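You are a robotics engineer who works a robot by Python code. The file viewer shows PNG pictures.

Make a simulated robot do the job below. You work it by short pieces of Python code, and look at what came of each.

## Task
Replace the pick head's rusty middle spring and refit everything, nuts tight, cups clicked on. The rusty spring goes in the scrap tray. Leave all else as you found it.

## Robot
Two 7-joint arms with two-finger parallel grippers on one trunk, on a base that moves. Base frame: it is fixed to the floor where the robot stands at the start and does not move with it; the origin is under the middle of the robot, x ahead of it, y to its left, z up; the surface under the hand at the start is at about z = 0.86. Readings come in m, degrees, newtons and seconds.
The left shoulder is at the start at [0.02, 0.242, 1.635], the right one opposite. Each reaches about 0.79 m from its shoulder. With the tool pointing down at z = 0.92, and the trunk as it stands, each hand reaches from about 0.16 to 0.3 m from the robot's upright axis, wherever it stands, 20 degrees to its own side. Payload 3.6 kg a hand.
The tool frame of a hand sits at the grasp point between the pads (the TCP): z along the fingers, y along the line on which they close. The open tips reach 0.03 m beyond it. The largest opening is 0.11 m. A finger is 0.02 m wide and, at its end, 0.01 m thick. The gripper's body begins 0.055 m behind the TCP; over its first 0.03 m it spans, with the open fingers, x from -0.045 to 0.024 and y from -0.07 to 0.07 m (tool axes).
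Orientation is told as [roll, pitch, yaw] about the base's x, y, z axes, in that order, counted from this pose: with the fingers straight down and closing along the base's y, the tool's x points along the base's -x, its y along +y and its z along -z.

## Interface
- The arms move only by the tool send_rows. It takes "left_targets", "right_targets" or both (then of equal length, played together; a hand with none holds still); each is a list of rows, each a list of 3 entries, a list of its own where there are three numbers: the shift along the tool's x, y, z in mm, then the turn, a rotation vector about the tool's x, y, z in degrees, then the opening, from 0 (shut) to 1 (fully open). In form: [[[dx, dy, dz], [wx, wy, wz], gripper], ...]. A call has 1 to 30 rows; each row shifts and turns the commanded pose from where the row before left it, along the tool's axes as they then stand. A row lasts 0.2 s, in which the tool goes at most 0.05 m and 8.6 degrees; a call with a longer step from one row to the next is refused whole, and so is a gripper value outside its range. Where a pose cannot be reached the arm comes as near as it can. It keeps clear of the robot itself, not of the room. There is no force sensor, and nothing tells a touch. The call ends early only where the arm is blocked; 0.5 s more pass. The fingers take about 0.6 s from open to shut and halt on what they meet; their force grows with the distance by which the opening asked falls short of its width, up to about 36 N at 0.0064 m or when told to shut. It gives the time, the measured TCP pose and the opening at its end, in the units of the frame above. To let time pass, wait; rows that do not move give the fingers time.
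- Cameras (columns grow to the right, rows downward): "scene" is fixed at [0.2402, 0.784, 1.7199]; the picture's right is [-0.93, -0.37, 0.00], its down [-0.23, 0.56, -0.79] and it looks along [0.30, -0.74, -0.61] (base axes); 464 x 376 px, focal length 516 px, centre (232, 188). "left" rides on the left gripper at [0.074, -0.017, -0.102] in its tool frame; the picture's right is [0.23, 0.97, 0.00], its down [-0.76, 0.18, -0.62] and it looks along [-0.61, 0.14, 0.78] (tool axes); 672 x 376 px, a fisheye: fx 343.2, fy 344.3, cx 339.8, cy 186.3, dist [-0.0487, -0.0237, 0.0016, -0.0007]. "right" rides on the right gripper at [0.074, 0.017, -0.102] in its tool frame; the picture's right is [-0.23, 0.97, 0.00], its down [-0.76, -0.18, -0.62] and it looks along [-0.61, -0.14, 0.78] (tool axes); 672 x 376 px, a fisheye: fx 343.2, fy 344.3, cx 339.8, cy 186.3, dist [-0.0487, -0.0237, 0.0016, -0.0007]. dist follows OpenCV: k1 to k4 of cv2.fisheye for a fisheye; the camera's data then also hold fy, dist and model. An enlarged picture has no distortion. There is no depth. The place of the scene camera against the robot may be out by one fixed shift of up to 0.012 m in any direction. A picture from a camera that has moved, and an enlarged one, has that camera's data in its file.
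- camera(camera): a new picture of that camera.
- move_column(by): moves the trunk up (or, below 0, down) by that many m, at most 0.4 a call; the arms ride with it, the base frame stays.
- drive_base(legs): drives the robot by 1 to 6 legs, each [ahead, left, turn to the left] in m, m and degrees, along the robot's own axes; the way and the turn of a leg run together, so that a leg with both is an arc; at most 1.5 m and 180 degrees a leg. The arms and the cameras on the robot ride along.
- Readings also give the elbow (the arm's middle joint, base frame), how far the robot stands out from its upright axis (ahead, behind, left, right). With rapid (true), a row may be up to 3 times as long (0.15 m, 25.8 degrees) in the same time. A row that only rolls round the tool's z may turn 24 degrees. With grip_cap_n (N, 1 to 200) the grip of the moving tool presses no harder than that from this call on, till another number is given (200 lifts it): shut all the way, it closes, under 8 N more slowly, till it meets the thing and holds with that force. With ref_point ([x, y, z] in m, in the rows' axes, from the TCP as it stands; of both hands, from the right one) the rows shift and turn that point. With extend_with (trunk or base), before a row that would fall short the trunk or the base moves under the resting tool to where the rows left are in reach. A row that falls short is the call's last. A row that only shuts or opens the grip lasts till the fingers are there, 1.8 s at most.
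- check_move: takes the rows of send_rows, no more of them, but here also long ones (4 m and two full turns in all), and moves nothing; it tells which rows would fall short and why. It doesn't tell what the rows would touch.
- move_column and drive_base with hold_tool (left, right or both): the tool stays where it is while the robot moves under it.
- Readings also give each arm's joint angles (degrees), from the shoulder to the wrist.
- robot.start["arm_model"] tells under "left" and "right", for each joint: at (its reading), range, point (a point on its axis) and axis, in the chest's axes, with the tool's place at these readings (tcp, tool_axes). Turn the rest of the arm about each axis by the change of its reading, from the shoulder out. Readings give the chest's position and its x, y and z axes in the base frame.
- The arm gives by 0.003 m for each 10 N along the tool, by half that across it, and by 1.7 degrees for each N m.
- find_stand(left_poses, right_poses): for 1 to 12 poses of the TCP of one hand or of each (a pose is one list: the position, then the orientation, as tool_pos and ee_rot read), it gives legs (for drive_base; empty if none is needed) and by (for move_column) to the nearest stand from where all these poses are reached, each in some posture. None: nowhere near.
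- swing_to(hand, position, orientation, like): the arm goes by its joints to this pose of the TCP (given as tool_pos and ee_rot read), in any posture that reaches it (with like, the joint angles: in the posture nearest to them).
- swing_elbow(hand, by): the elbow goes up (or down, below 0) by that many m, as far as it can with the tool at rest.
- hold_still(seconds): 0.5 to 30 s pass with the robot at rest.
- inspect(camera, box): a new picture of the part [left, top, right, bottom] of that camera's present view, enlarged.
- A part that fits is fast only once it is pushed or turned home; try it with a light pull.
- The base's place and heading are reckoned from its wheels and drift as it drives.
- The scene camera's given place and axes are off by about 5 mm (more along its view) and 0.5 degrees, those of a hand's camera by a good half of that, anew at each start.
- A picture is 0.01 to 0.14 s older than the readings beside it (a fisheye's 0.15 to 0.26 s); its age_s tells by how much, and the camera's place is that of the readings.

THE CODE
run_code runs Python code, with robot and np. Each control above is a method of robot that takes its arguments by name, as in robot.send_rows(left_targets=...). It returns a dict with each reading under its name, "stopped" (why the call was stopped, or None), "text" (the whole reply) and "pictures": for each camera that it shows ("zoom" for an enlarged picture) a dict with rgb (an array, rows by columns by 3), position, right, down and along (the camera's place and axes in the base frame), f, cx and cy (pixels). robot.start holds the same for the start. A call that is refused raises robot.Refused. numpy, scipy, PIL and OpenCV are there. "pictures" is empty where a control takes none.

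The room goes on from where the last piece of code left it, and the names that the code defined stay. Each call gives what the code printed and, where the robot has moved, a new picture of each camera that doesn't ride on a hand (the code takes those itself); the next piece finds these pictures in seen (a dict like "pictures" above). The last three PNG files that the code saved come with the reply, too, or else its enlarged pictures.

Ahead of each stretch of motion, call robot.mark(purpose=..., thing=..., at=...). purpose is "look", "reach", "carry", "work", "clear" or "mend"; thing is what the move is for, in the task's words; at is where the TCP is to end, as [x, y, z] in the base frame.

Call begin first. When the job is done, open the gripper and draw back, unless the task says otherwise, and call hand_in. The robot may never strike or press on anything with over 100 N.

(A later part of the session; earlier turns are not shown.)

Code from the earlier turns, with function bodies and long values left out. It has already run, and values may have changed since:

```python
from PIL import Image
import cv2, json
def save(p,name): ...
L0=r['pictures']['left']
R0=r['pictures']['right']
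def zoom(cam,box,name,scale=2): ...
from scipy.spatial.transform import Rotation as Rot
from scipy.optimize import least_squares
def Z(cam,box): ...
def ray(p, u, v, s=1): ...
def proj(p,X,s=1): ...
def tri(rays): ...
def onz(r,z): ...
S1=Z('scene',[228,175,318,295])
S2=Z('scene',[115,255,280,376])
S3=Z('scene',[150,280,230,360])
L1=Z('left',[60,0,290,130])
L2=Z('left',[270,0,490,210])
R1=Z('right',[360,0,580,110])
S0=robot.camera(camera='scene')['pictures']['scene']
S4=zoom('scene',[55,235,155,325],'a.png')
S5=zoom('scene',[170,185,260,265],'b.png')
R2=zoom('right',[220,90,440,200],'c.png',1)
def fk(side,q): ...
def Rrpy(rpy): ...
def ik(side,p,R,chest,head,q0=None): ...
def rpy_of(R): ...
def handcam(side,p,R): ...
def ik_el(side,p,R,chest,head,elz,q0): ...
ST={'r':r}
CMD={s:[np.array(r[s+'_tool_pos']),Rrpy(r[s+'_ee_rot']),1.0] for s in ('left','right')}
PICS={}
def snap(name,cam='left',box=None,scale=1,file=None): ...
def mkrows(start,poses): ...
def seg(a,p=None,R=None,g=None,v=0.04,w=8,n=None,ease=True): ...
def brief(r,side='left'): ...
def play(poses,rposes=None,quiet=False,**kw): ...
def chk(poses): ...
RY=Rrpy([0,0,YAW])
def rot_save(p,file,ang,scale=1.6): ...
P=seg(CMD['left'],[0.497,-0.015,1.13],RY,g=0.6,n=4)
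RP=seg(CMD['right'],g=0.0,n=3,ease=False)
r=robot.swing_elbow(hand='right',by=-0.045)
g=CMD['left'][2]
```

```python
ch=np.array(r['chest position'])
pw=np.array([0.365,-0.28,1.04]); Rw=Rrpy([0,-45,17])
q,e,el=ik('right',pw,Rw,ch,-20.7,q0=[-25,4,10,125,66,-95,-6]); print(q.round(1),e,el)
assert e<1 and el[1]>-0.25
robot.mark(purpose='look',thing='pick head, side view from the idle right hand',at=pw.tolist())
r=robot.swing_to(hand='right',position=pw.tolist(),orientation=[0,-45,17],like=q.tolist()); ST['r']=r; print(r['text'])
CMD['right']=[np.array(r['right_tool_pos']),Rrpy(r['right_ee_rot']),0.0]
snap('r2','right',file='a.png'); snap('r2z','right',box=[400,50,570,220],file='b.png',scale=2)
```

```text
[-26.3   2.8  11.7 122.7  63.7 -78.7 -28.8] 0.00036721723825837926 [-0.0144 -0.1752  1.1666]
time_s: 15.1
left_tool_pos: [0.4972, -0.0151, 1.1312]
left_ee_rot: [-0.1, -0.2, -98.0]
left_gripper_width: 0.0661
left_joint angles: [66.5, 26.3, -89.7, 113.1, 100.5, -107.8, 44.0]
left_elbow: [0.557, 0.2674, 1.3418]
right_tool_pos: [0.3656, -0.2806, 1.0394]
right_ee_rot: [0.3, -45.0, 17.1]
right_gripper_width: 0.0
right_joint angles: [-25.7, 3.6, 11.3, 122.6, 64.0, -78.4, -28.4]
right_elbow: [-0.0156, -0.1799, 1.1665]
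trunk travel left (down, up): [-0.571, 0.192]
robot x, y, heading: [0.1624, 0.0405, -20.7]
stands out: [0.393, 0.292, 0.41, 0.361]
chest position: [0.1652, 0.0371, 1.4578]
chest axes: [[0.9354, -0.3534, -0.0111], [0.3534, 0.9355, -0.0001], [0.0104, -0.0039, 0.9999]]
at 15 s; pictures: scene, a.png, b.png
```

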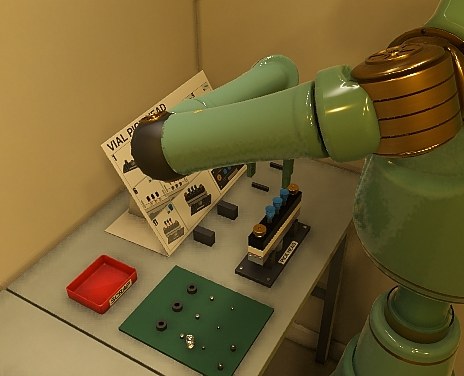

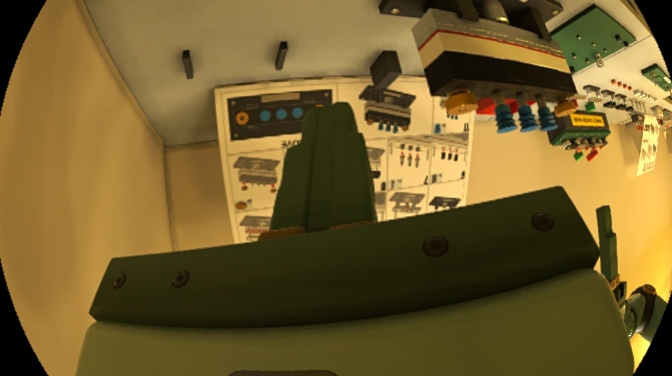

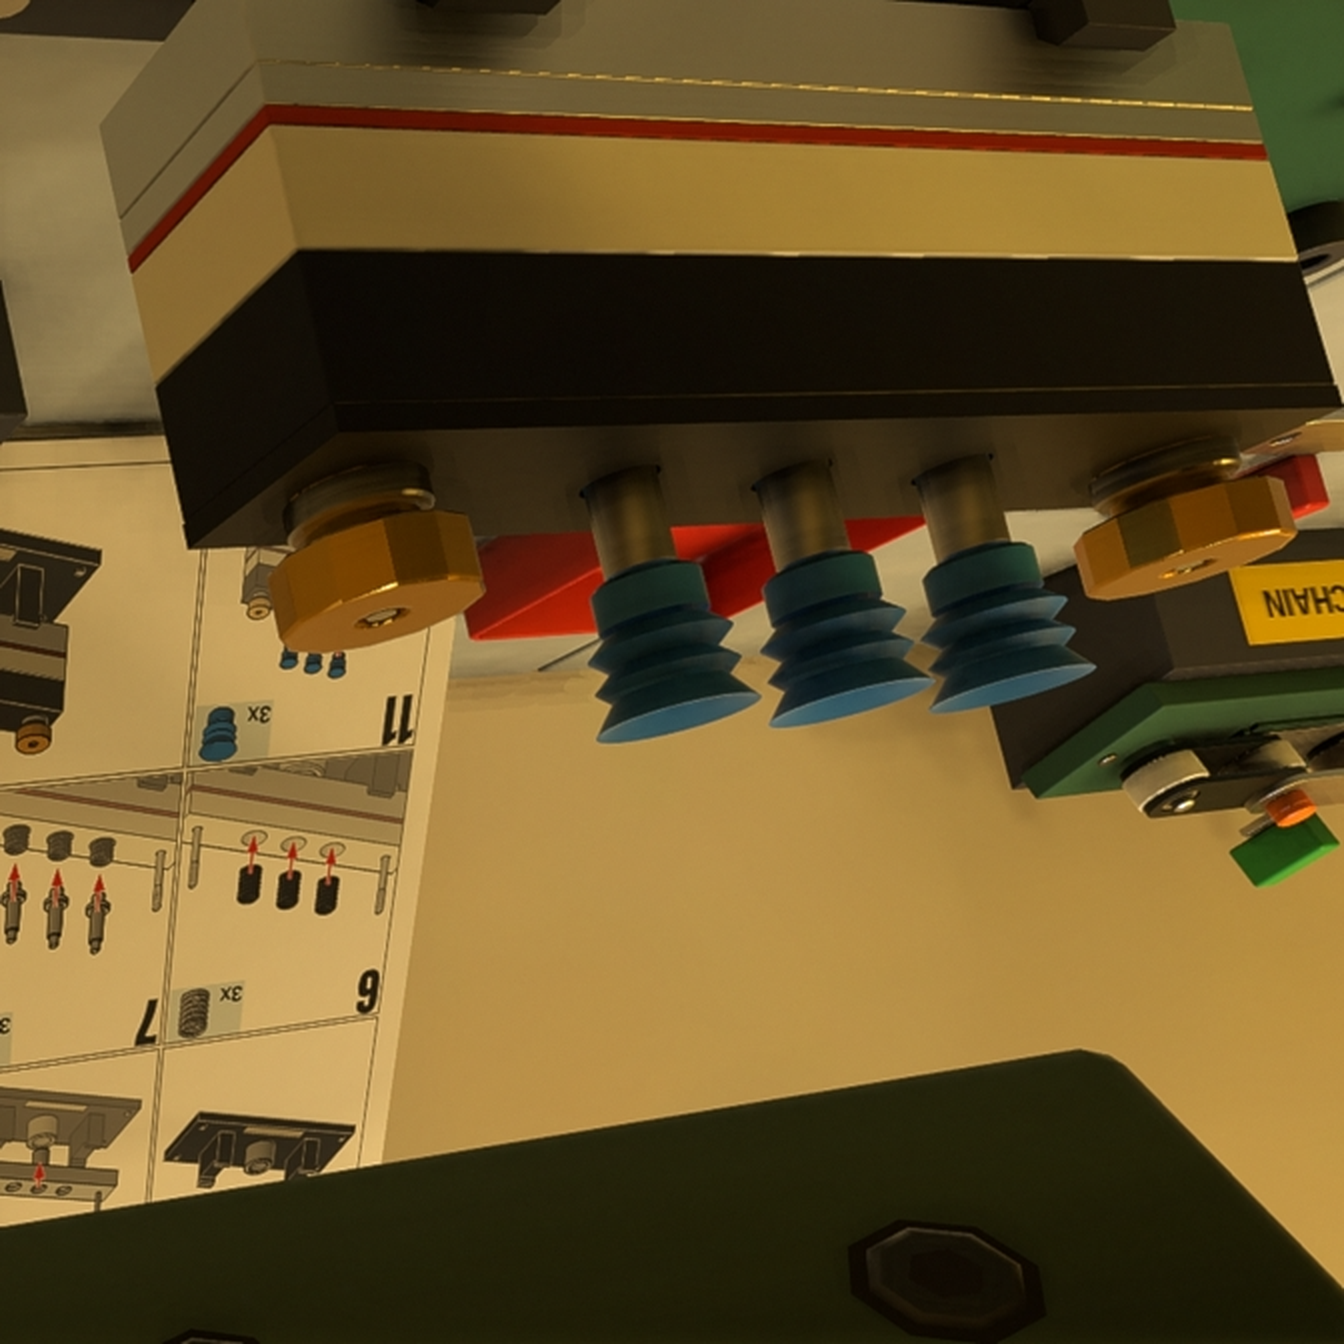

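```python
snap('f1a',box=[212,95,282,165]); snap('f1b',box=[385,128,455,198])
def mont(ims,file,cols=2,scale=1):
    h=max(i.shape[0] for i in ims); w=max(i.shape[1] for i in ims); rows=(len(ims)+cols-1)//cols
    M=np.zeros((h*rows,w*cols,3),np.uint8)
    for k,i in enumerate(ims): M[(k//cols)*h:(k//cols)*h+i.shape[0],(k%cols)*w:(k%cols)*w+i.shape[1]]=i
    im=Image.fromarray(M)
    if scale!=1: im=im.resize((int(im.width*scale),int(im.height*scale)),Image.LANCZOS)
    im.save(file)
def gam(a,g=0.6): return (255*(a/255.)**g).astype(np.uint8)
mont([gam(PICS[k]['rgb']) for k in ('f0a','f0b','f1a','f1b')],'a.png')
for k in ('f0a','f0b','f1a','f1b'): print(k,PICS[k]['f'],PICS[k]['cx'],PICS[k]['cy'],PICS[k]['w'])
```

```text
f0a 2441.7 1447.5 869.9 0.1102
f0b 2506.8 -606.6 467.4 0.1102
f1a 2506.8 1058.8 776.6 0.0661
f1b 2506.8 -275.7 515.6 0.0661
at 15 s; pictures: a.png
```

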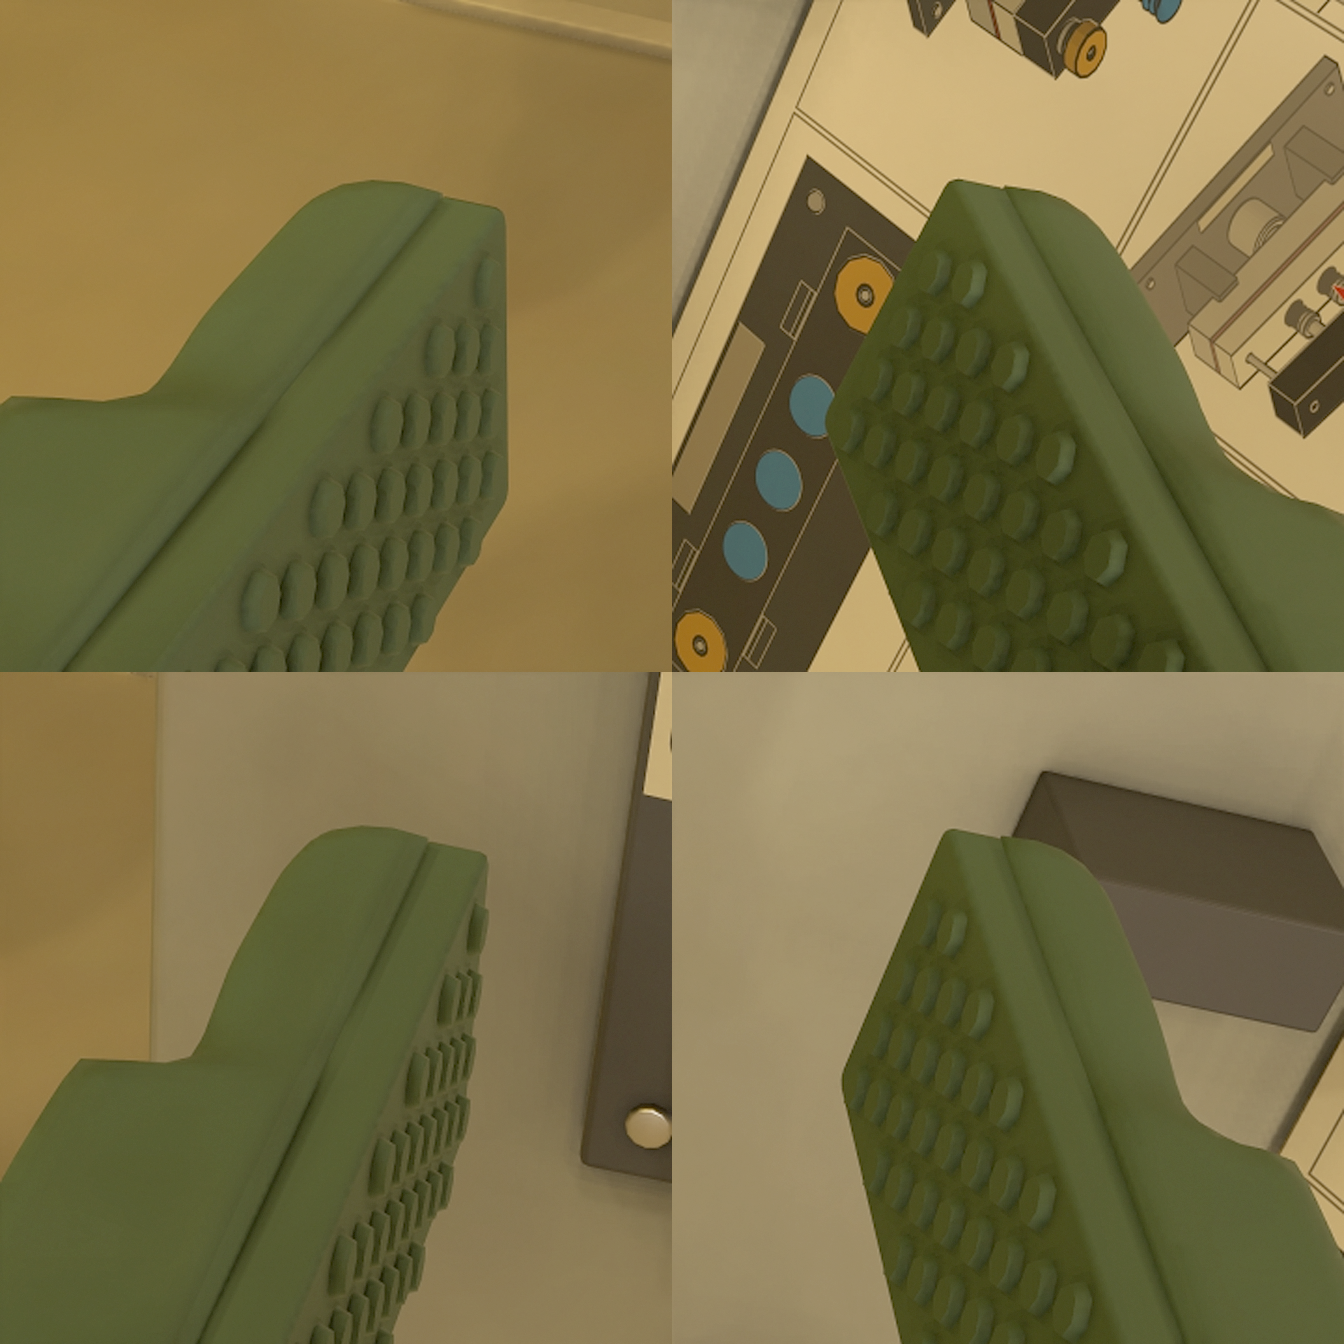

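```python
def camR(p):
    M=np.array([p['right'],p['down'],p['along']]).T
    U,_,Vt=np.linalg.svd(M); return U@Vt
ms=[(p['tR'].T@(p['position']-p['tp']),p['tR'].T@camR(p)) for k,p in PICS.items() if p['cam']=='left' and k in('h0','h1','h2','f1a')]
for m in ms: print(m[0],m[1][:,2])
MT=np.mean([m[0] for m in ms],0); MR=Rot.from_matrix([m[1] for m in ms]).mean().as_matrix()
def withpose(p,t,R):
    c=dict(p); c['position']=np.array(t); c['right'],c['down'],c['along']=R.T; return c
def mount(x): return MT+x[:3], Rot.from_rotvec(x[3:6]).as_matrix()@MR
FO=[('f0a',-1,'A',503,210),('f0b',1,'A',284,180),('f1a',-1,'A',487,183),('f1b',1,'A',275,157),
('f0a',-1,'B',508,497),('f0b',1,'B',154,425),('f1b',1,'B',170,410),
('f0a',-1,'C',442,193),('f0b',1,'C',332,186),('f1a',-1,'C',428,166),('f1b',1,'C',330,164),
('f0a',-1,'D',10,397),('f1a',-1,'D',80,387),('f1b',1,'D',623,488)]
def fres(x,f):
    t,R=mount(x); out=[]
    for k,s,n,u,v in FO:
        p=PICS[k]; w=p['w']/2
        X={'A':[f[0],s*(w+f[1]),0.0297],'B':[-f[0],s*(w+f[2]),0.0297],'C':[f[3],s*(w+f[4]),f[5]],'D':[f[6],s*(w+f[7]),f[8]]}[n]
        out+=list((proj(withpose(p,t,R),X)-[u,v])/2.5)
    return out
f0=np.array([0.0097,0.0005,0.0003,0.01,0.003,0.03,0.01,0.015,0.01])
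def fun(y): return np.r_[fres(y[:6],y[6:]),y[:3]/0.004,y[3:6]/np.radians(0.35),(y[6:9]-f0[:3])/0.0005]
s=least_squares(fun,np.r_[np.zeros(6),f0],x_scale=0.001); print(s.x[:3]*1000,np.degrees(s.x[3:6]),s.x[6:]*1000); print((s.fun[:28]*2.5).round(1))
print(np.sqrt(np.diag(np.linalg.inv(s.jac.T@s.jac)))[:6]*[1000,1000,1000,57,57,57])
HE=s.x[:6].copy(); FF=s.x[6:].copy()
```

```text
[ 0.0744 -0.0171 -0.1025] [-0.6083  0.1403  0.7812]
[ 0.0735 -0.0182 -0.103 ] [-0.6067  0.1423  0.7821]
[ 0.072  -0.0169 -0.1026] [-0.6062  0.141   0.7827]
[ 0.072  -0.0169 -0.1027] [-0.6061  0.1412  0.7828]
[4.2651 1.458  0.3302] [0.1422 0.1038 0.1133] [ 9.6391  0.6269  0.5518  9.518   4.2024 30.4792  9.7611 14.4849  0.8707]
[-0.5  0.  -0.4  0.1  1.7  0.   1.5  0.4 -1.4  2.9  0.3 -2.8 -1.  -0.9  0.3 -0.1  0.6  0.2 -0.4 -0.3 -0.9  0.2  0.2 -1.2  0.1 -0.6 -0.4  2. ]
[0.8552 0.6145 0.6763 0.1878 0.3358 0.1132]
at 15 s; pictures: none, as the robot has not moved
```

```python
for k in ('h0z','h1z','h2z','f1a'): print(k,PICS[k]['position'],PICS[k]['tp'],PICS[k]['along'])
print(robot.camera(camera='left').keys())
for n,p in dict(S1=S1,S2=S2,S3=S3,S4=S4,S5=S5,L1=L1,L2=L2,R1=R1,R2=R2).items(): PICS[n]=dict(p,cam='x')
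OBS={ # view: (pose id, scale, points)
'S1':('S',2,dict(studR=(589,74),studL=(382,334),cupR=(535,105),cupM=(492,157),cupL=(447,211),bNR=(663,325),bNL=(435,652),bFL=(265,580),cNR=(645,104),cNL=(404,419),cFL=(310,389))),
'S2':('S',2,dict(matNR=(895,374),s1=(660,367),s2=(582,474),s3=(498,588),b1=(544,309),b2=(463,411),b3=(376,521),ring1=(432,250),ring2=(349,350),ring3=(259,457),post1=(664,582),post2=(593,688),spring=(419,539),bNL=(863,207),bFL=(709,143),matFR=(342,128),matFL=(19,482))),
'L1':('L',2,dict(studR=(402,662),studL=(1086,905),cupR=(569,756),cupM=(726,809),cupL=(873,860),bNR=(646,470),bNL=(1250,718),bFL=(1213,894),cNR=(375,548),cNL=(1190,820),cFL=(1152,955))),
'L2':('L',2,dict(matNR=(345,149),s1=(414,582),s2=(628,665),s3=(829,745),b1=(339,775),b2=(543,847),b3=(735,916),ring1=(275,945),ring2=(468,1010),ring3=(651,1070),post1=(842,517),post2=(1022,593),spring=(816,877),matFR=(48,1086),matFL=(669,1276))),
'R1':('R',2,dict(studR=(206,878),studL=(966,811),cupR=(451,885),cupM=(615,870),cupL=(783,856),bNR=(82,617),bNL=(802,546),bFR=(84,863),cNR=(125,776),cNL=(1022,695),cFR=(126,931),matNR=(1100,307),s1=(1158,627),b1=(1082,814),b2=(1272,797),ring1=(1019,975),ring2=(1196,962))),
'h0z':('h0',1,dict(studL=(380,87),studR=(297,492),cupL=(349.5,243),cupM=(331,331),cupR=(315,412),bFL=(463,15),bNR=(245,393),bFR=(365,418),cNR=(257,493),cFR=(331,507))),
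'h1z':('h1',1,dict(studL=(425,147),studR=(321,577),cupL=(385,331),cupM=(361,428),cupR=(341,509),bFL=(513,54),bNR=(272,437),bFR=(398,463),cNR=(278,568),cFR=(360,582),cFL=(496,90),cNL=(377,57))),
'h2z':('h2',1,dict(studL=(422,142),studR=(319,573),cupL=(382,326),cupM=(358,424),cupR=(338,505),bFL=(511,48),bNR=(269,432),bFR=(395,458),cNR=(275,564),cFR=(358,578),cFL=(494,84),cNL=(374,51))),
'r2z':('r2',2,dict(cupR=(679,717),cupM=(850,702),cupL=(1013,688),cNR=(336,433),cFR=(190,549),cNL=(1343,404))),
}
def adj(p,x):  # free pose correction in world axes
    return withpose(p,np.array(p['position'])+x[:3],Rot.from_rotvec(x[3:6]).as_matrix()@camR(p))
def lcam(p,he=None):  # left camera corrected by the hand-eye fit
    he=HE if he is None else he
    Rt=camR(p)@MR.T
    return withpose(p,np.array(p['position'])+Rt@he[:3],Rt@Rot.from_rotvec(he[3:6]).as_matrix()@MR)
names=sorted({n for o in OBS.values() for n in o[2]}); pids=['S','L','R','h0','h1','h2','r2']
X0={n:tri([ray(PICS[v],*o[2][n],o[1]) for v,o in OBS.items() if n in o[2]])[0] for n in names}
SIG=dict(S=(0.012,0.7),L=(0.004,0.5),R=(0.006,0.6),h0=(0.0007,0.12),h1=(0.0007,0.12),h2=(0.0007,0.12),r2=(0.006,0.6))
def view(v,C):
    p=PICS[v]; pid=OBS[v][0]
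    return adj(lcam(p) if pid in('L','h0','h1','h2') else p,C[pid])
def ba(y):
    C={k:y[6*i:6*i+6] for i,k in enumerate(pids)}; X=dict(zip(names,y[6*len(pids):].reshape(-1,3))); out=[]
    for v,(pid,sc,pts) in OBS.items():
        c=view(v,C)
        for n,uv in pts.items(): out+=list((proj(c,X[n],sc)-uv)/(0.6*sc))
    for k in pids: out+=list(C[k][:3]/SIG[k][0])+list(C[k][3:]/np.radians(SIG[k][1]))
    return np.array(out)
s=least_squares(ba,np.r_[np.zeros(6*len(pids)),np.array([X0[n] for n in names]).ravel()],x_scale=0.001,loss='soft_l1',max_nfev=30)
y=s.x; C={k:y[6*i:6*i+6] for i,k in enumerate(pids)}; X=dict(zip(names,y[6*len(pids):].reshape(-1,3)))
for k in pids: print(k,C[k][:3]*1000,np.degrees(C[k][3:]))
for v,(pid,sc,pts) in OBS.items(): print(v,{n:round(float(np.linalg.norm(proj(view(v,C),X[n],sc)-uv)/sc),1) for n,uv in pts.items()})
for n in names: print(n,X[n])
```

```text
h0z [0.4925 0.0705 1.3733] [ 0.4979 -0.0057  1.2708] [ 0.0447 -0.623  -0.781 ]
h1z [0.4896 0.0587 1.2317] [ 0.4969 -0.0168  1.1288] [ 0.0525 -0.6216 -0.7815]
h2z [0.4912 0.0588 1.2341] [ 0.4977 -0.0152  1.1317] [ 0.0536 -0.6224 -0.7808]
f1a [0.4907 0.0589 1.2337] [ 0.4972 -0.0151  1.1312] [ 0.0537 -0.6223 -0.7809]
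dict_keys(['stopped', 'text', 'taken', 'pictures'])
S [12.5394 -4.2102 -5.7912] [ 0.0326 -0.1738 -0.1589]
L [-1.6733 -2.2763 -0.0728] [-0.1294  0.1385 -0.1123]
R [ 3.7684 -0.0824 -1.2125] [-0.0435 -0.1026 -0.2129]
h0 [-0.7064 -0.79   -0.2121] [0.076  0.0612 0.1166]
h1 [-1.8875  0.3486  2.6058] [0.2385 0.177  0.0446]
h2 [-3.163   0.2872  0.0126] [-0.018   0.0979  0.0909]
r2 [5.1984 4.3122 9.7518] [ 0.0667 -0.2945  0.0239]
S1 {'studR': 0.5, 'studL': 1.3, 'cupR': 0.2, 'cupM': 0.2, 'cupL': 0.3, 'bNR': 0.6, 'bNL': 0.2, 'bFL': 0.4, 'cNR': 1.0, 'cNL': 1.3, 'cFL': 0.5}
S2 {'matNR': 0.9, 's1': 0.2, 's2': 0.1, 's3': 0.2, 'b1': 0.3, 'b2': 0.3, 'b3': 0.5, 'ring1': 0.7, 'ring2': 0.2, 'ring3': 0.2, 'post1': 0.1, 'post2': 0.3, 'spring': 0.2, 'bNL': 0.2, 'bFL': 0.4, 'matFR': 4.7, 'matFL': 0.5}
L1 {'studR': 0.3, 'studL': 0.2, 'cupR': 2.1, 'cupM': 0.4, 'cupL': 0.5, 'bNR': 0.3, 'bNL': 0.6, 'bFL': 0.4, 'cNR': 1.1, 'cNL': 16.1, 'cFL': 1.3}
L2 {'matNR': 1.0, 's1': 0.1, 's2': 0.1, 's3': 0.2, 'b1': 0.4, 'b2': 0.2, 'b3': 0.3, 'ring1': 0.1, 'ring2': 0.2, 'ring3': 0.2, 'post1': 0.1, 'post2': 0.2, 'spring': 0.1, 'matFR': 0.5, 'matFL': 0.5}
R1 {'studR': 0.5, 'studL': 0.1, 'cupR': 0.6, 'cupM': 0.2, 'cupL': 0.3, 'bNR': 0.4, 'bNL': 0.4, 'bFR': 0.4, 'cNR': 0.4, 'cNL': 1.7, 'cFR': 0.4, 'matNR': 0.3, 's1': 0.1, 'b1': 0.2, 'b2': 0.0, 'ring1': 0.5, 'ring2': 0.1}
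h0z {'studL': 0.4, 'studR': 0.0, 'cupL': 0.4, 'cupM': 1.8, 'cupR': 0.5, 'bFL': 0.2, 'bNR': 0.6, 'bFR': 1.0, 'cNR': 0.2, 'cFR': 0.6}
h1z {'studL': 0.1, 'studR': 0.6, 'cupL': 0.3, 'cupM': 0.2, 'cupR': 0.7, 'bFL': 0.1, 'bNR': 0.2, 'bFR': 1.0, 'cNR': 0.5, 'cFR': 0.4, 'cFL': 0.4, 'cNL': 0.3}
h2z {'studL': 0.4, 'studR': 0.1, 'cupL': 0.5, 'cupM': 0.2, 'cupR': 0.6, 'bFL': 0.1, 'bNR': 0.7, 'bFR': 0.5, 'cNR': 1.0, 'cFR': 1.0, 'cFL': 0.2, 'cNL': 0.3}
r2z {'cupR': 0.3, 'cupM': 0.4, 'cupL': 0.2, 'cNR': 0.1, 'cFR': 0.4, 'cNL': 0.5}
b1 [0.5618 0.127  0.8754]
b2 [0.5696 0.1813 0.8754]
b3 [0.5776 0.2356 0.8754]
bFL [0.5355 0.0229 0.8729]
bFR [ 0.5065 -0.1706  0.874 ]
bNL [0.4681 0.0329 0.8729]
bNR [ 0.4394 -0.1605  0.874 ]
cFL [0.5196 0.0247 0.9727]
cFR [ 0.4908 -0.1679  0.9755]
cNL [0.4844 0.0301 0.9744]
cNR [ 0.4555 -0.1631  0.9755]
cupL [ 0.4925 -0.0351  1.0119]
cupM [ 0.4873 -0.0689  1.0119]
cupR [ 0.4823 -0.1022  1.0121]
matFL [0.7068 0.2615 0.8668]
matFR [0.6739 0.0651 0.8726]
matNR [0.4325 0.1011 0.8657]
post1 [0.4753 0.2238 0.8783]
post2 [0.4819 0.2703 0.8783]
ring1 [0.6106 0.1197 0.8794]
ring2 [0.6188 0.1741 0.8793]
ring3 [0.627  0.2283 0.8783]
s1 [0.5124 0.1344 0.8726]
s2 [0.5204 0.1888 0.8723]
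s3 [0.5285 0.243  0.8725]
spring [0.5553 0.2464 0.8903]
studL [0.4997 0.0121 0.9935]
studR [ 0.4753 -0.15    0.9943]
at 15 s; pictures: none, as the robot has not moved
```

```python
from PIL import ImageDraw
TH=np.radians(8.5); U=np.array([np.sin(TH),np.cos(TH),0]); V=np.array([np.cos(TH),-np.sin(TH),0]); ZZ=np.array([0,0,1.])
O=np.array([0.4874,-0.0689,0])
def H(u,v,z): return O+u*U+v*V+z*ZZ
def toH(p): d=np.array(p)-O; return np.array([d@U,d@V,d[2]])
for n in names: print(n,(toH(X[n])*1000).round(1),end='; ')
def projN(p,P):
    d=P-np.array(p['position']); x=d@p['right'];y=d@p['down'];z=d@p['along']
    if p.get('model')=='fisheye':
        r=np.hypot(x,y)+1e-12;t=np.arctan2(r,z);k=p['dist']; td=t*(1+k[0]*t**2+k[1]*t**4+k[2]*t**6+k[3]*t**8); x=x/r*td;y=y/r*td
    else: x=x/z;y=y/z
    return np.stack([x*p['f']+p['cx'],y*p.get('fy',p['f'])+p['cy']],-1)
def rect(p,c,e1,e2,half,n=660,g=0.7,grid=True,lab=(0,0)):
    # plane through c, e1 to the right, e2 up
    t=(np.arange(n)-(n-1)/2)/n*2*half
    P=c+t[None,:,None]*e1-t[:,None,None]*e2
    uv=projN(p,P).astype(np.float32)
    a=gam(cv2.remap(p['rgb'],uv[...,0],uv[...,1],cv2.INTER_CUBIC),g)
    if not grid: return a
    im=Image.fromarray(a); d=ImageDraw.Draw(im,'RGBA'); k=n/(2*half*1000); m=(n-1)/2; hm=half*1000
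    for ax in (0,1):
        for mm in range(int(np.ceil(lab[ax]-hm)),int(lab[ax]+hm)+1):
            q=m+(mm-lab[ax])*k*(1 if ax==0 else -1); L=14 if mm%5==0 else 6
            if ax==0:
                d.line([q,n-L,q,n],fill=(255,255,255,255))
                if mm%5==0: d.line([q,0,q,n],fill=(255,255,255,130 if mm==0 else 45)); d.text((q-6,n-27),str(mm),fill=(255,255,0,255))
            else:
                d.line([0,q,L,q],fill=(255,255,255,255))
                if mm%5==0: d.line([0,q,n,q],fill=(255,255,255,130 if mm==0 else 45)); d.text((16,q-5),str(mm),fill=(255,255,0,255))
    return np.array(im)
def side(p,c,half=0.025,**k):
    d=np.array(c)-p['position']; d[2]=0; d/=np.linalg.norm(d)
    return rect(p,np.array(c),np.cross(d,ZZ),ZZ,half,lab=(0,c[2]*1000),**k)
def top(p,c,half=0.02,**k):   # right = far (V), up = left (U)
    return rect(p,np.array(c),V,U,half,**k)
RC=view('r2z',C); RCpose=(RC['position'].copy(),camR(RC))
def boxfor(pose,cam,c,half,minpx=30):
    ref=withpose(L0 if cam=='left' else R0,*pose)
    if cam=='scene': ref=withpose(S0,*pose)
    pts=projN(ref,np.array(c)+half*np.array([[1,0,0],[-1,0,0],[0,1,0],[0,-1,0],[0,0,1],[0,0,-1]]))
    m=proj(ref,c); h=max(np.abs(pts-m).max(),minpx/2); W=464 if cam=='scene' else 672
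    return [max(0,m[0]-h),max(0,m[1]-h),min(W,m[0]+h),min(376,m[1]+h)]
def rshot(c,half=0.03,name='rtmp'):
    p=snap(name,'right',box=boxfor(RCpose,'right',c,half*1.15)); p=withpose(p,*RCpose); PICS[name]=p; return p
ims=[]
for nm,c in (('cupL0',H(0.034,0,0.993)),('cupR0',H(-0.034,0,0.993)),('nutL0',H(0.082,0,0.983)),('nutR0',H(-0.082,0,0.983))):
    ims.append(side(rshot(c,0.025,nm),c))
mont(ims,'a.png'); PICS['cupM0']=rshot(H(0,0,0.993),0.025,'cupM0')
```

```text
b1 [204.7  44.6 875.4]; b2 [259.6  44.3 875.4]; b3 [314.5  44.2 875.4]; bFL [ 97.9  34.  872.9]; bFR [-97.8  34.  874. ]; bNL [ 97.8 -34.1 872.9]; bNR [-97.7 -34.  874. ]; cFL [ 97.4  18.  972.7]; cFR [-97.4  18.  975.5]; cNL [ 97.5 -17.6 974.4]; cNR [-97.9 -17.6 975.5]; cupL [  34.2   -0.  1011.9]; cupM [  -0.    -0.1 1011.9]; cupR [ -33.7   -0.1 1012.1]; matFL [359.2 168.2 866.8]; matFR [160.1 164.6 872.6]; matNR [160.  -79.5 865.7]; post1 [287.7 -55.3 878.3]; post2 [334.7 -55.5 878.3]; ring1 [204.7  94.  879.4]; ring2 [259.7  94.  879.3]; ring3 [314.6  94.2 878.3]; s1 [204.8  -5.3 872.6]; s2 [259.7  -5.5 872.3]; s3 [314.5  -5.4 872.5]; spring [321.9  20.5 890.3]; studL [ 81.9   0.2 993.5]; studR [-82.    0.  994.3];
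at 15 s; pictures: a.png
```

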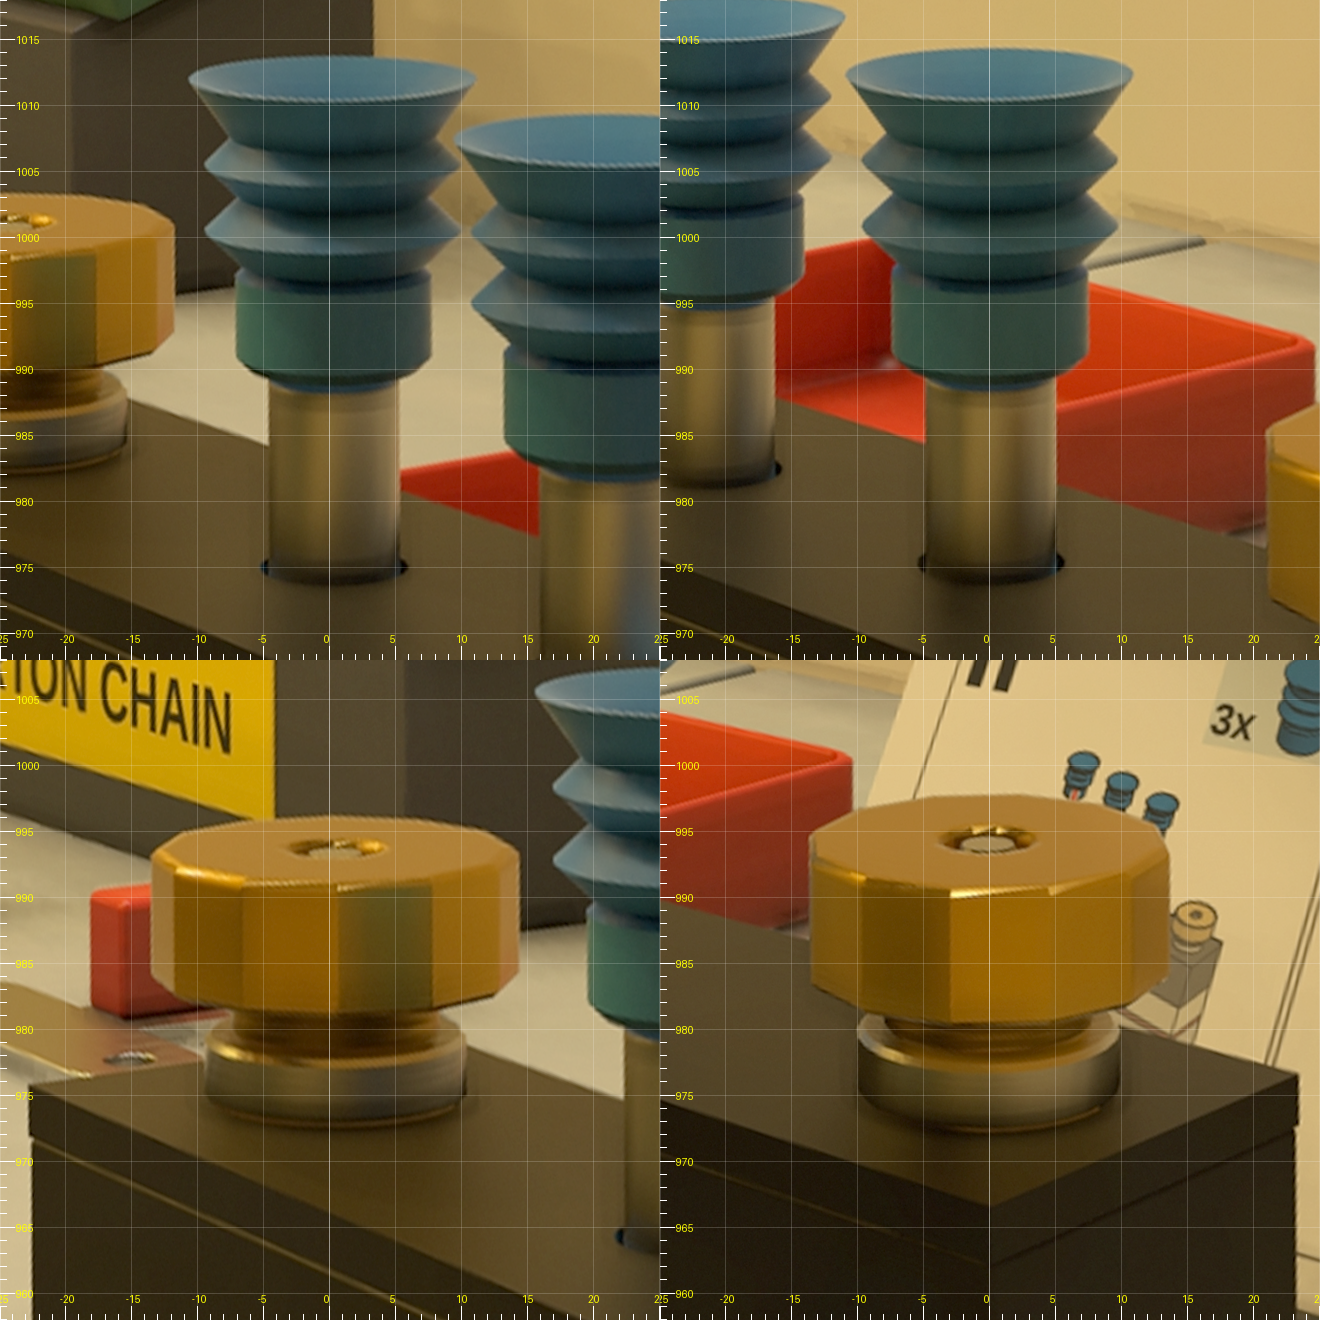

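```python
def tool_from_cam(c):
    t,R=mount(HE); Rt=camR(c)@R.T; return np.array(c['position'])-Rt@t,Rt
for v in ('h0z','h1z','h2z'):
    tp,tR=tool_from_cam(view(v,C)); print(v,(tp-PICS[v]['cp'])*1000,rpy_of(tR),rpy_of(PICS[v]['cR']))
OFF=tp-CMD['left'][0]; print(OFF)
YAW=-98.5; RY=Rrpy([0,0,YAW])
def G(mm): return mm/110.
def cur(): return CMD['left']
def tgt(p): return np.array(p)-OFF
def mark(purpose,thing,p): robot.mark(purpose=purpose,thing=thing,at=[round(float(x),4) for x in p])
def lshot(c,half=0.03,name='ltmp'):
    # left camera placed from the commanded pose plus the present offset
    t,R=mount(HE); pose=(cur()[0]+OFF+cur()[1]@t,cur()[1]@R)
    p=snap(name,'left',box=boxfor(pose,'left',c,half*1.15)); raw=lcam(p); p=withpose(p,*pose); p['raw']=tool_from_cam(raw); p['off']=OFF.copy(); PICS[name]=p; return p
mark('reach','left cup',H(0.034,0,1.026))
play(seg(cur(),tgt(H(0.034,0,1.052)),RY,g=G(36),v=0.03))
c=H(0.034,0,1.012)
a=lshot(c,0.025,'l1'); b=rshot(H(0.034,0,1.015),0.035,'r1b'); w=lshot(H(0.04,0,0.99),0.06,'l1w')
print((a['raw'][0]-cur()[0])*1000,rpy_of(a['raw'][1]))
mont([top(a,c,0.025),side(b,H(0.034,0,1.015),0.035),top(w,H(0.04,0,0.975),0.06),gam(w['rgb'])[:660,:660]],'a.png')
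```

```text
h0z [-0.3811  0.5516 -0.3842] [ -0.0659  -0.0478 -98.8495] [  0.1   0.  -99. ]
h1z [-2.9586 -0.355   1.3331] [ -0.3506   0.1166 -98.0281] [  0.   0. -98.]
h2z [-2.9909 -0.6794 -0.1143] [ -0.1838  -0.1828 -97.9371] [ -0.1  -0.2 -98. ]
[-0.003  -0.0007 -0.0001]
t=16.4 left pos [0.4937, -0.0377, 1.0518] rot [0.1, 0.2, -98.7] w 0.036 err [-1.7 -3.1 -0.3] q [57.2, 20.9, -91.4, 100.8, 87.6, -100.5, 35.3] el [0.5323, 0.2456, 1.289] chest z 1.4579 ["left joints allow a turn about the tool's z of: [200.0, -130.0]"]
[-0.5994 -0.5913 -1.9219] [  0.1533   0.192  -98.8143]
at 16 s; pictures: scene, a.png
```

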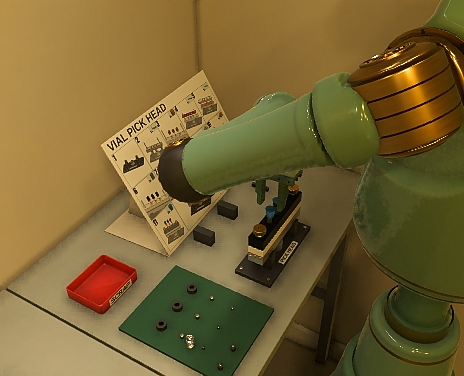

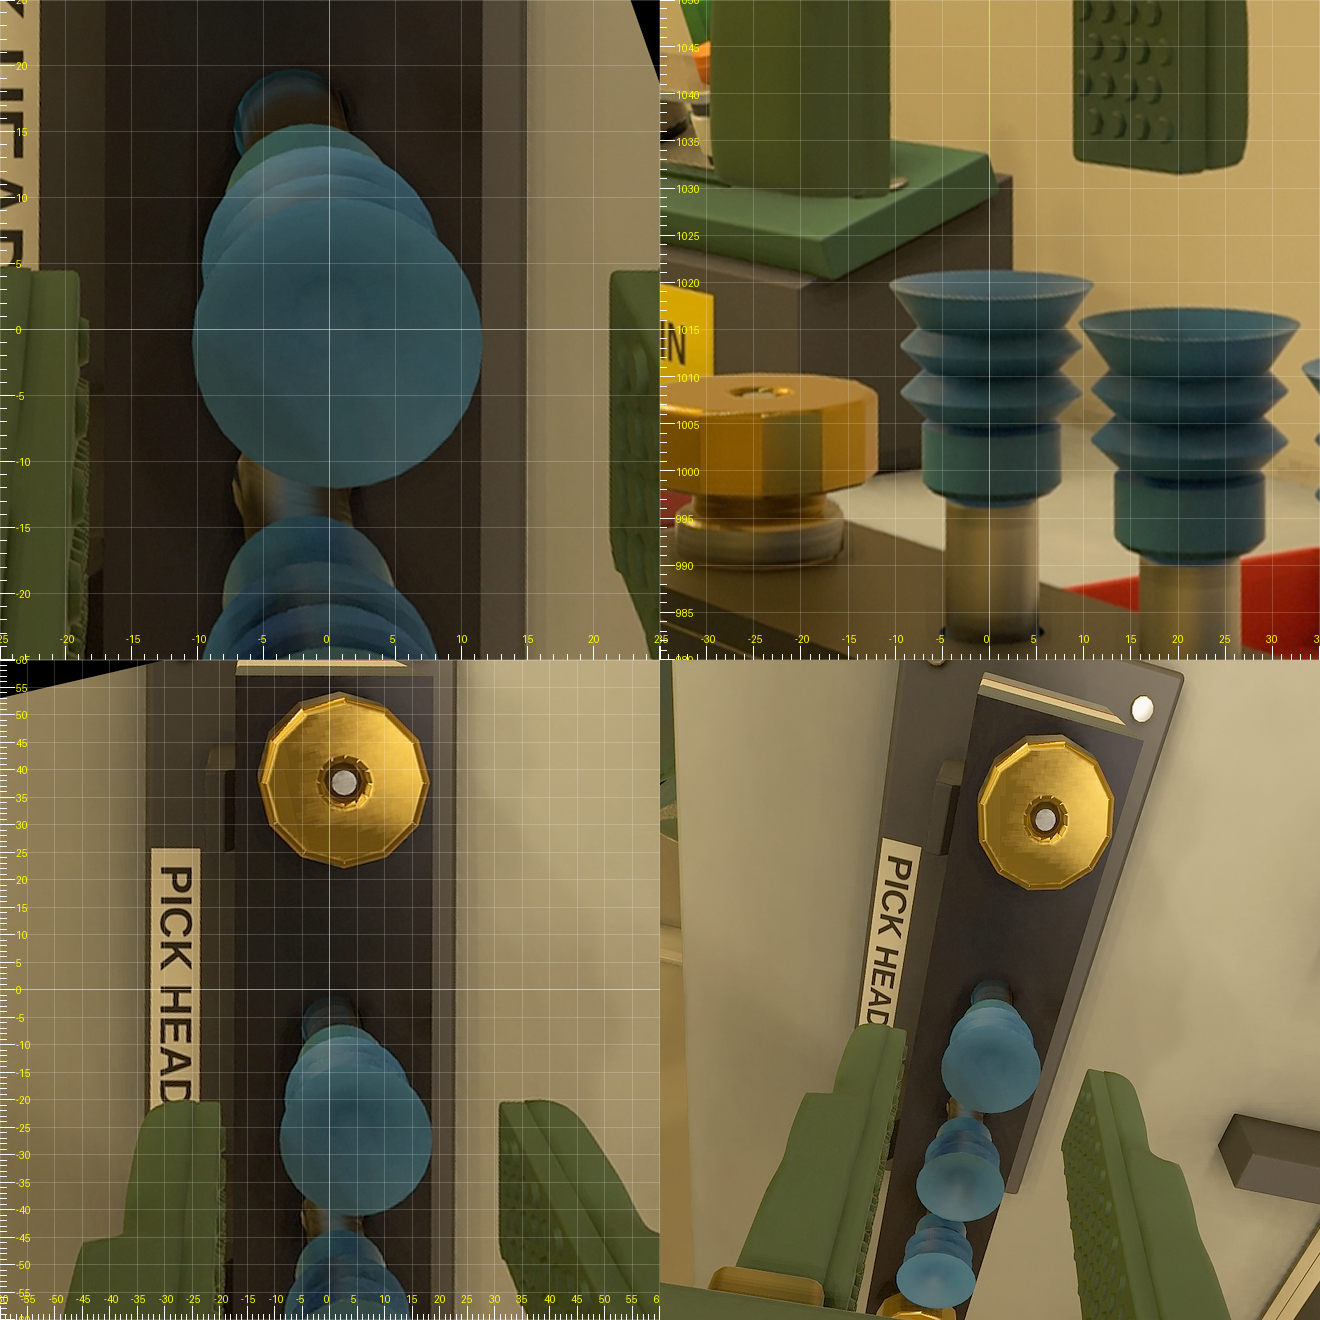

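```python
print(ST['r']['text'])
p=snap('r3z','right',box=[400,0,590,190]); print(p['position'],p['along'],PICS['r2z']['position'],PICS['r2z']['along'])
c0=withpose(PICS['r2z'],*RCpose)
def rraw(p):
    # apply the correction found for picture r2z in the camera's own frame
    ref=PICS['r2z']; R=camR(p)@camR(ref).T
    return withpose(p,np.array(p['position'])+R@(RCpose[0]-ref['position']),R@RCpose[1])
c1=rraw(p)
mont([rect(c,H(u,-0.0178,0.955),-U,ZZ,0.03,lab=(-u*1000,955)) for c in (c0,c1) for u in (0.08,-0.08)],'a.png')
```

```text
time_s: 16.4
left_tool_pos: [0.4937, -0.0377, 1.0518]
left_ee_rot: [0.1, 0.2, -98.7]
left_gripper_width: 0.036
left_joint angles: [57.2, 20.9, -91.4, 100.8, 87.6, -100.5, 35.3]
left_elbow: [0.5323, 0.2456, 1.289]
right_tool_pos: [0.3657, -0.2808, 1.0398]
right_ee_rot: [0.1, -44.9, 17.1]
right_gripper_width: 0.0
right_joint angles: [-25.7, 3.6, 11.2, 122.8, 63.8, -78.5, -28.2]
right_elbow: [-0.0156, -0.1799, 1.1665]
left joints allow a turn about the tool's z of: [200.0, -130.0]
trunk travel left (down, up): [-0.571, 0.192]
robot x, y, heading: [0.1624, 0.0405, -20.7]
stands out: [0.398, 0.292, 0.381, 0.361]
chest position: [0.1648, 0.0369, 1.4579]
chest axes: [[0.9354, -0.3534, -0.0112], [0.3534, 0.9355, 0.0002], [0.0104, -0.0041, 0.9999]]
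[ 0.24   -0.3018  1.0595] [ 0.9796  0.1554 -0.1279] [ 0.2404 -0.3011  1.0593] [ 0.9793  0.1589 -0.1258]
at 16 s; pictures: a.png
```

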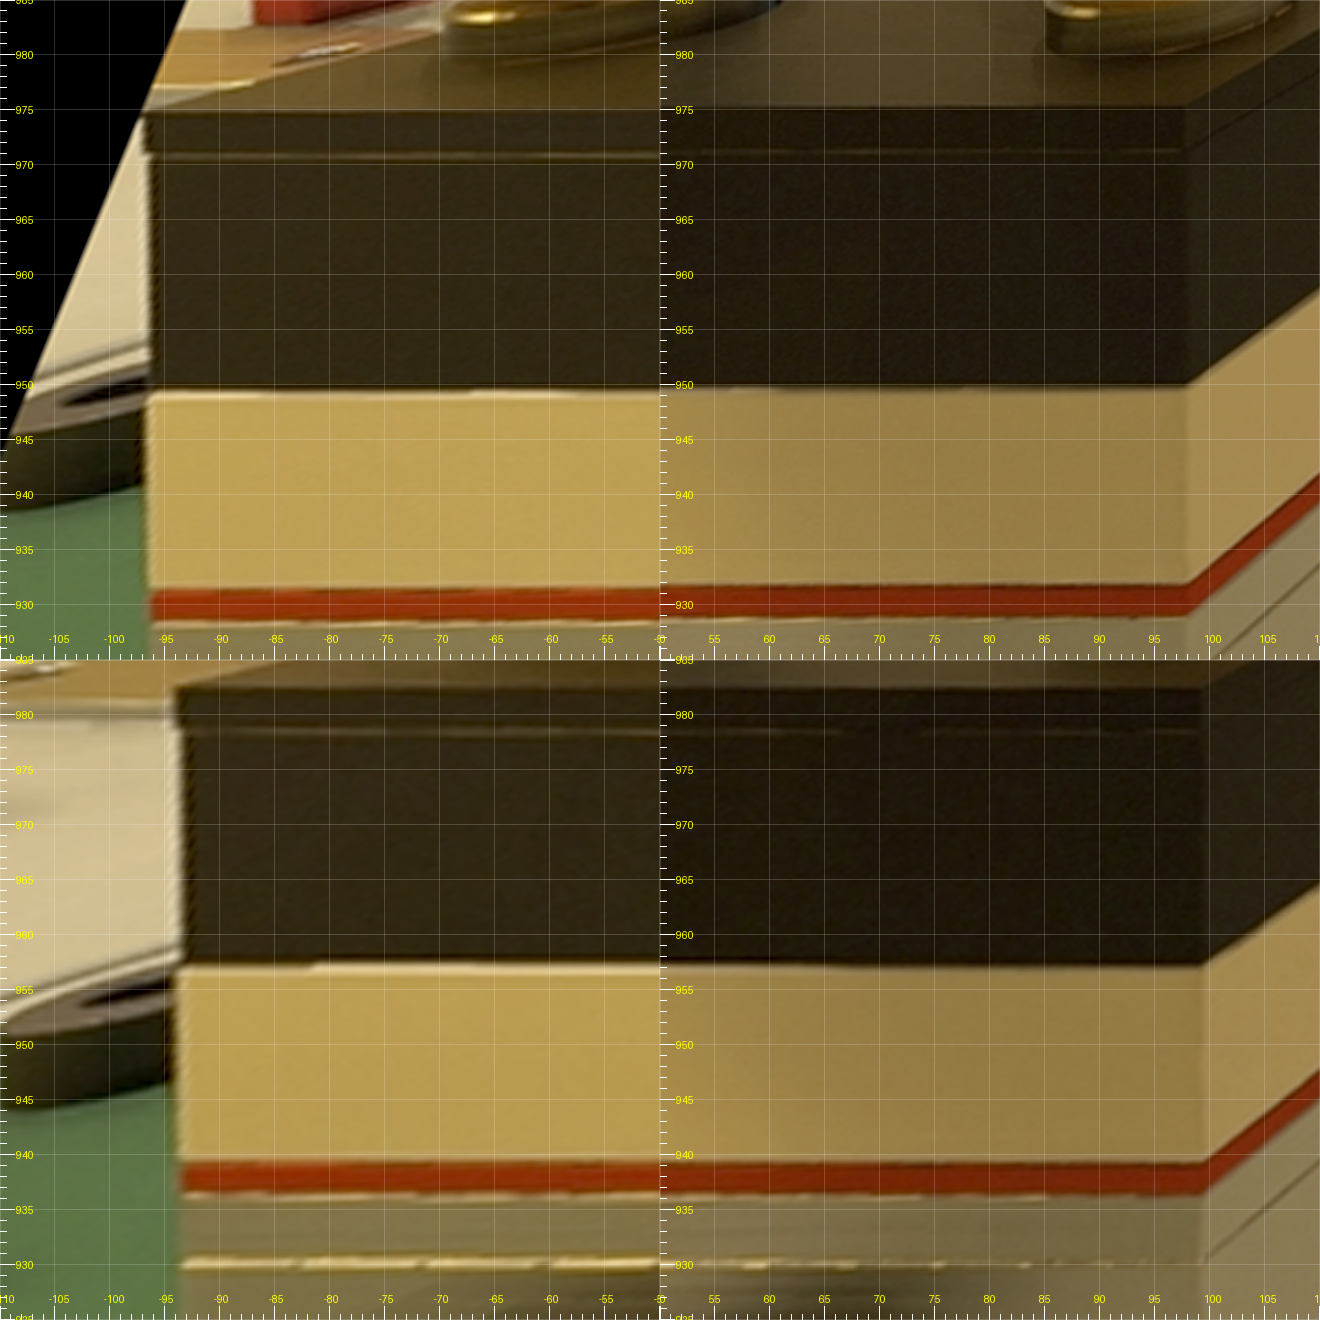

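```python
r=robot.hold_still(seconds=0.5); ST['r']=r; brief(r)
from scipy.ndimage import map_coordinates, gaussian_filter
def line(a,b,n=14):
    a=np.array(a);b=np.array(b); t=(np.arange(n)+0.5)/n; return a+(b-a)*t[:,None],np.tile((b-a)/np.linalg.norm(b-a),(n,1))
def circ(c,rad,n=24,a0=0,a1=360):
    a=np.radians(a0+(a1-a0)*(np.arange(n)+0.5)/n); return np.array(c)+rad*(np.cos(a)[:,None]*V+np.sin(a)[:,None]*U),-np.sin(a)[:,None]*V+np.cos(a)[:,None]*U
def cat(cs): return np.vstack([c[0] for c in cs]),np.vstack([c[1] for c in cs])
def edges(p,P,T,rng,mask=None):
    if 'sm' not in p: p['sm']=gaussian_filter(np.sqrt(p['rgb'].astype(np.float32)/255),(1,1,0))
    uv=projN(p,P); t=projN(p,P+T*1e-4)-uv; t/=np.linalg.norm(t,axis=1)[:,None]; nr=np.stack([-t[:,1],t[:,0]],1)
    h,w=p['rgb'].shape[:2]; ok=(uv[:,0]>3)&(uv[:,0]<w-4)&(uv[:,1]>3)&(uv[:,1]<h-4)
    if mask is not None:
        ii=np.clip(uv.round().astype(int),0,[w-1,h-1]); ok&=mask[ii[:,1],ii[:,0]]==0
    s=np.arange(-rng-1,rng+1.01,0.5); prof=0
    for o in (-2,0,2):
        q=uv[:,None]+s[None,:,None]*nr[:,None]+o*t[:,None]
        prof=prof+np.stack([map_coordinates(p['sm'][...,k],[q[...,1],q[...,0]],order=1,mode='nearest') for k in range(3)],-1)/3
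    g=np.linalg.norm(prof[:,2:]-prof[:,:-2],axis=-1); ss=s[1:-1]
    k=np.clip(np.argmax(g*np.exp(-0.5*(ss/(rng*0.8))**2),1),1,len(ss)-2); i=np.arange(len(P))
    a,b,c=g[i,k-1],g[i,k],g[i,k+1]; dd=np.clip(0.5*(a-c)/np.minimum(a-2*b+c,-1e-6),-1,1)*0.5
    ok&=b>0.008
    return uv+nr*(ss[k]+dd)[:,None],nr,ok
def fitcam(items,sig=(0.003,0.3),rngs=(2.0,1.0,0.5,0.3),pivot=None,x0=None):
    # items: (pic,(P,T),mask); all pictures share one camera pose; ranges in mm
    x=np.zeros(6) if x0 is None else np.array(x0,float); o=np.array(items[0][0]['position']); pivot=o if pivot is None else pivot
    def mv(p,x):
        R=Rot.from_rotvec(x[3:]).as_matrix(); c=withpose(p,pivot+R@(o-pivot)+x[:3],R@camR(p)); return c
    for p,_,_ in items:
        if 'sm' not in p: p['sm']=gaussian_filter(np.sqrt(p['rgb'].astype(np.float32)/255),(1,1,0))
    for rg in rngs:
        E=[]
        for p,(P,T),m in items:
            c=mv(p,x); sc=p['f']/np.mean((P-o)@p['along'])/1000
            q,nr,ok=edges(c,P,T,max(2.0,rg*sc),m); E.append((p,P[ok],q[ok],nr[ok],sc))
        def f(x): return np.concatenate([((projN(mv(p,x),P)-q)*nr).sum(1)/sc/(0.25*rg) for p,P,q,nr,sc in E]+[x[:3]/sig[0]*3,x[3:]/np.radians(sig[1])*3])
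        def rho(z):
            n=len(z)-6; out=np.vstack([np.log1p(z),1/(1+z),-1/(1+z)**2]); out[:,n:]=np.vstack([z[n:],np.ones(6),np.zeros(6)]); return out
        s=least_squares(f,x,loss=rho,x_scale=1e-3); x=s.x
    res=s.fun[:-6]*0.25*rg
    return x,[mv(p,x) for p,_,_ in items],f"n={len(res)} med={np.median(np.abs(res)):.3f}mm"
HL,HW=0.0975,0.0178
ZB=0.9495; ZG=0.9315
def stack_edges():
    return cat([line(H(-HL,-HW,ZG),H(HL,-HW,ZG),40),line(H(-HL,-HW,ZG),H(-HL,HW,ZG),14),line(H(-HL,HW,ZG),H(-HL,HW,ZB),14),line(H(HL,-HW,0.915),H(HL,-HW,ZG),14),line(H(-HL,-HW,ZG),H(-HL,-HW,ZB),8)])
def overlay(p,PT,col=(255,0,255),img=None):
    a=gam(p['rgb'],0.7).copy() if img is None else img
    for u,v in projN(p,PT[0]):
        if 0<=u<a.shape[1] and 0<=v<a.shape[0]: cv2.circle(a,(int(u*16),int(v*16)),20,col,-1,cv2.LINE_AA,4)
    return a
p=withpose(snap('r4z','right',box=[400,0,590,190]),*RCpose)
PT=cat([stack_edges(),line(H(-HL,-HW,ZB),H(HL,-HW,ZB),30),line(H(-HL,-HW,ZB),H(-HL,HW,ZB),10),line(H(-HL,HW,ZB),H(-HL,HW,0.975),10)]+[circ(H(u,0,1.012),0.011,20,-40,130) for u in (-0.034,0,0.034)])
x,cs,info=fitcam([(p,PT,None)],sig=(0.01,0.5),x0=[0,0,-0.0075,0,0,0],rngs=(1.5,1.0,0.7,0.5)); print(x*[1000,1000,1000,57.3,57.3,57.3],info)
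c=H(0.034,0,1.012); a=lshot(c,0.025,'l1')
mont([overlay(cs[0],PT),top(a,c,0.025)],'a.png')
```

```text
t=16.9 left pos [0.4938, -0.0375, 1.052] rot [0.1, 0.1, -98.7] w 0.036 err [-1.6 -2.9 -0.1] q [57.2, 21.0, -91.4, 100.9, 87.5, -100.4, 35.3] el [0.5323, 0.2456, 1.289] chest z 1.4579 []
[-1.0545 -0.3899 -6.1777 -0.0692  0.2377 -0.0895] n=200 med=0.053mm
at 17 s; pictures: scene, a.png
```

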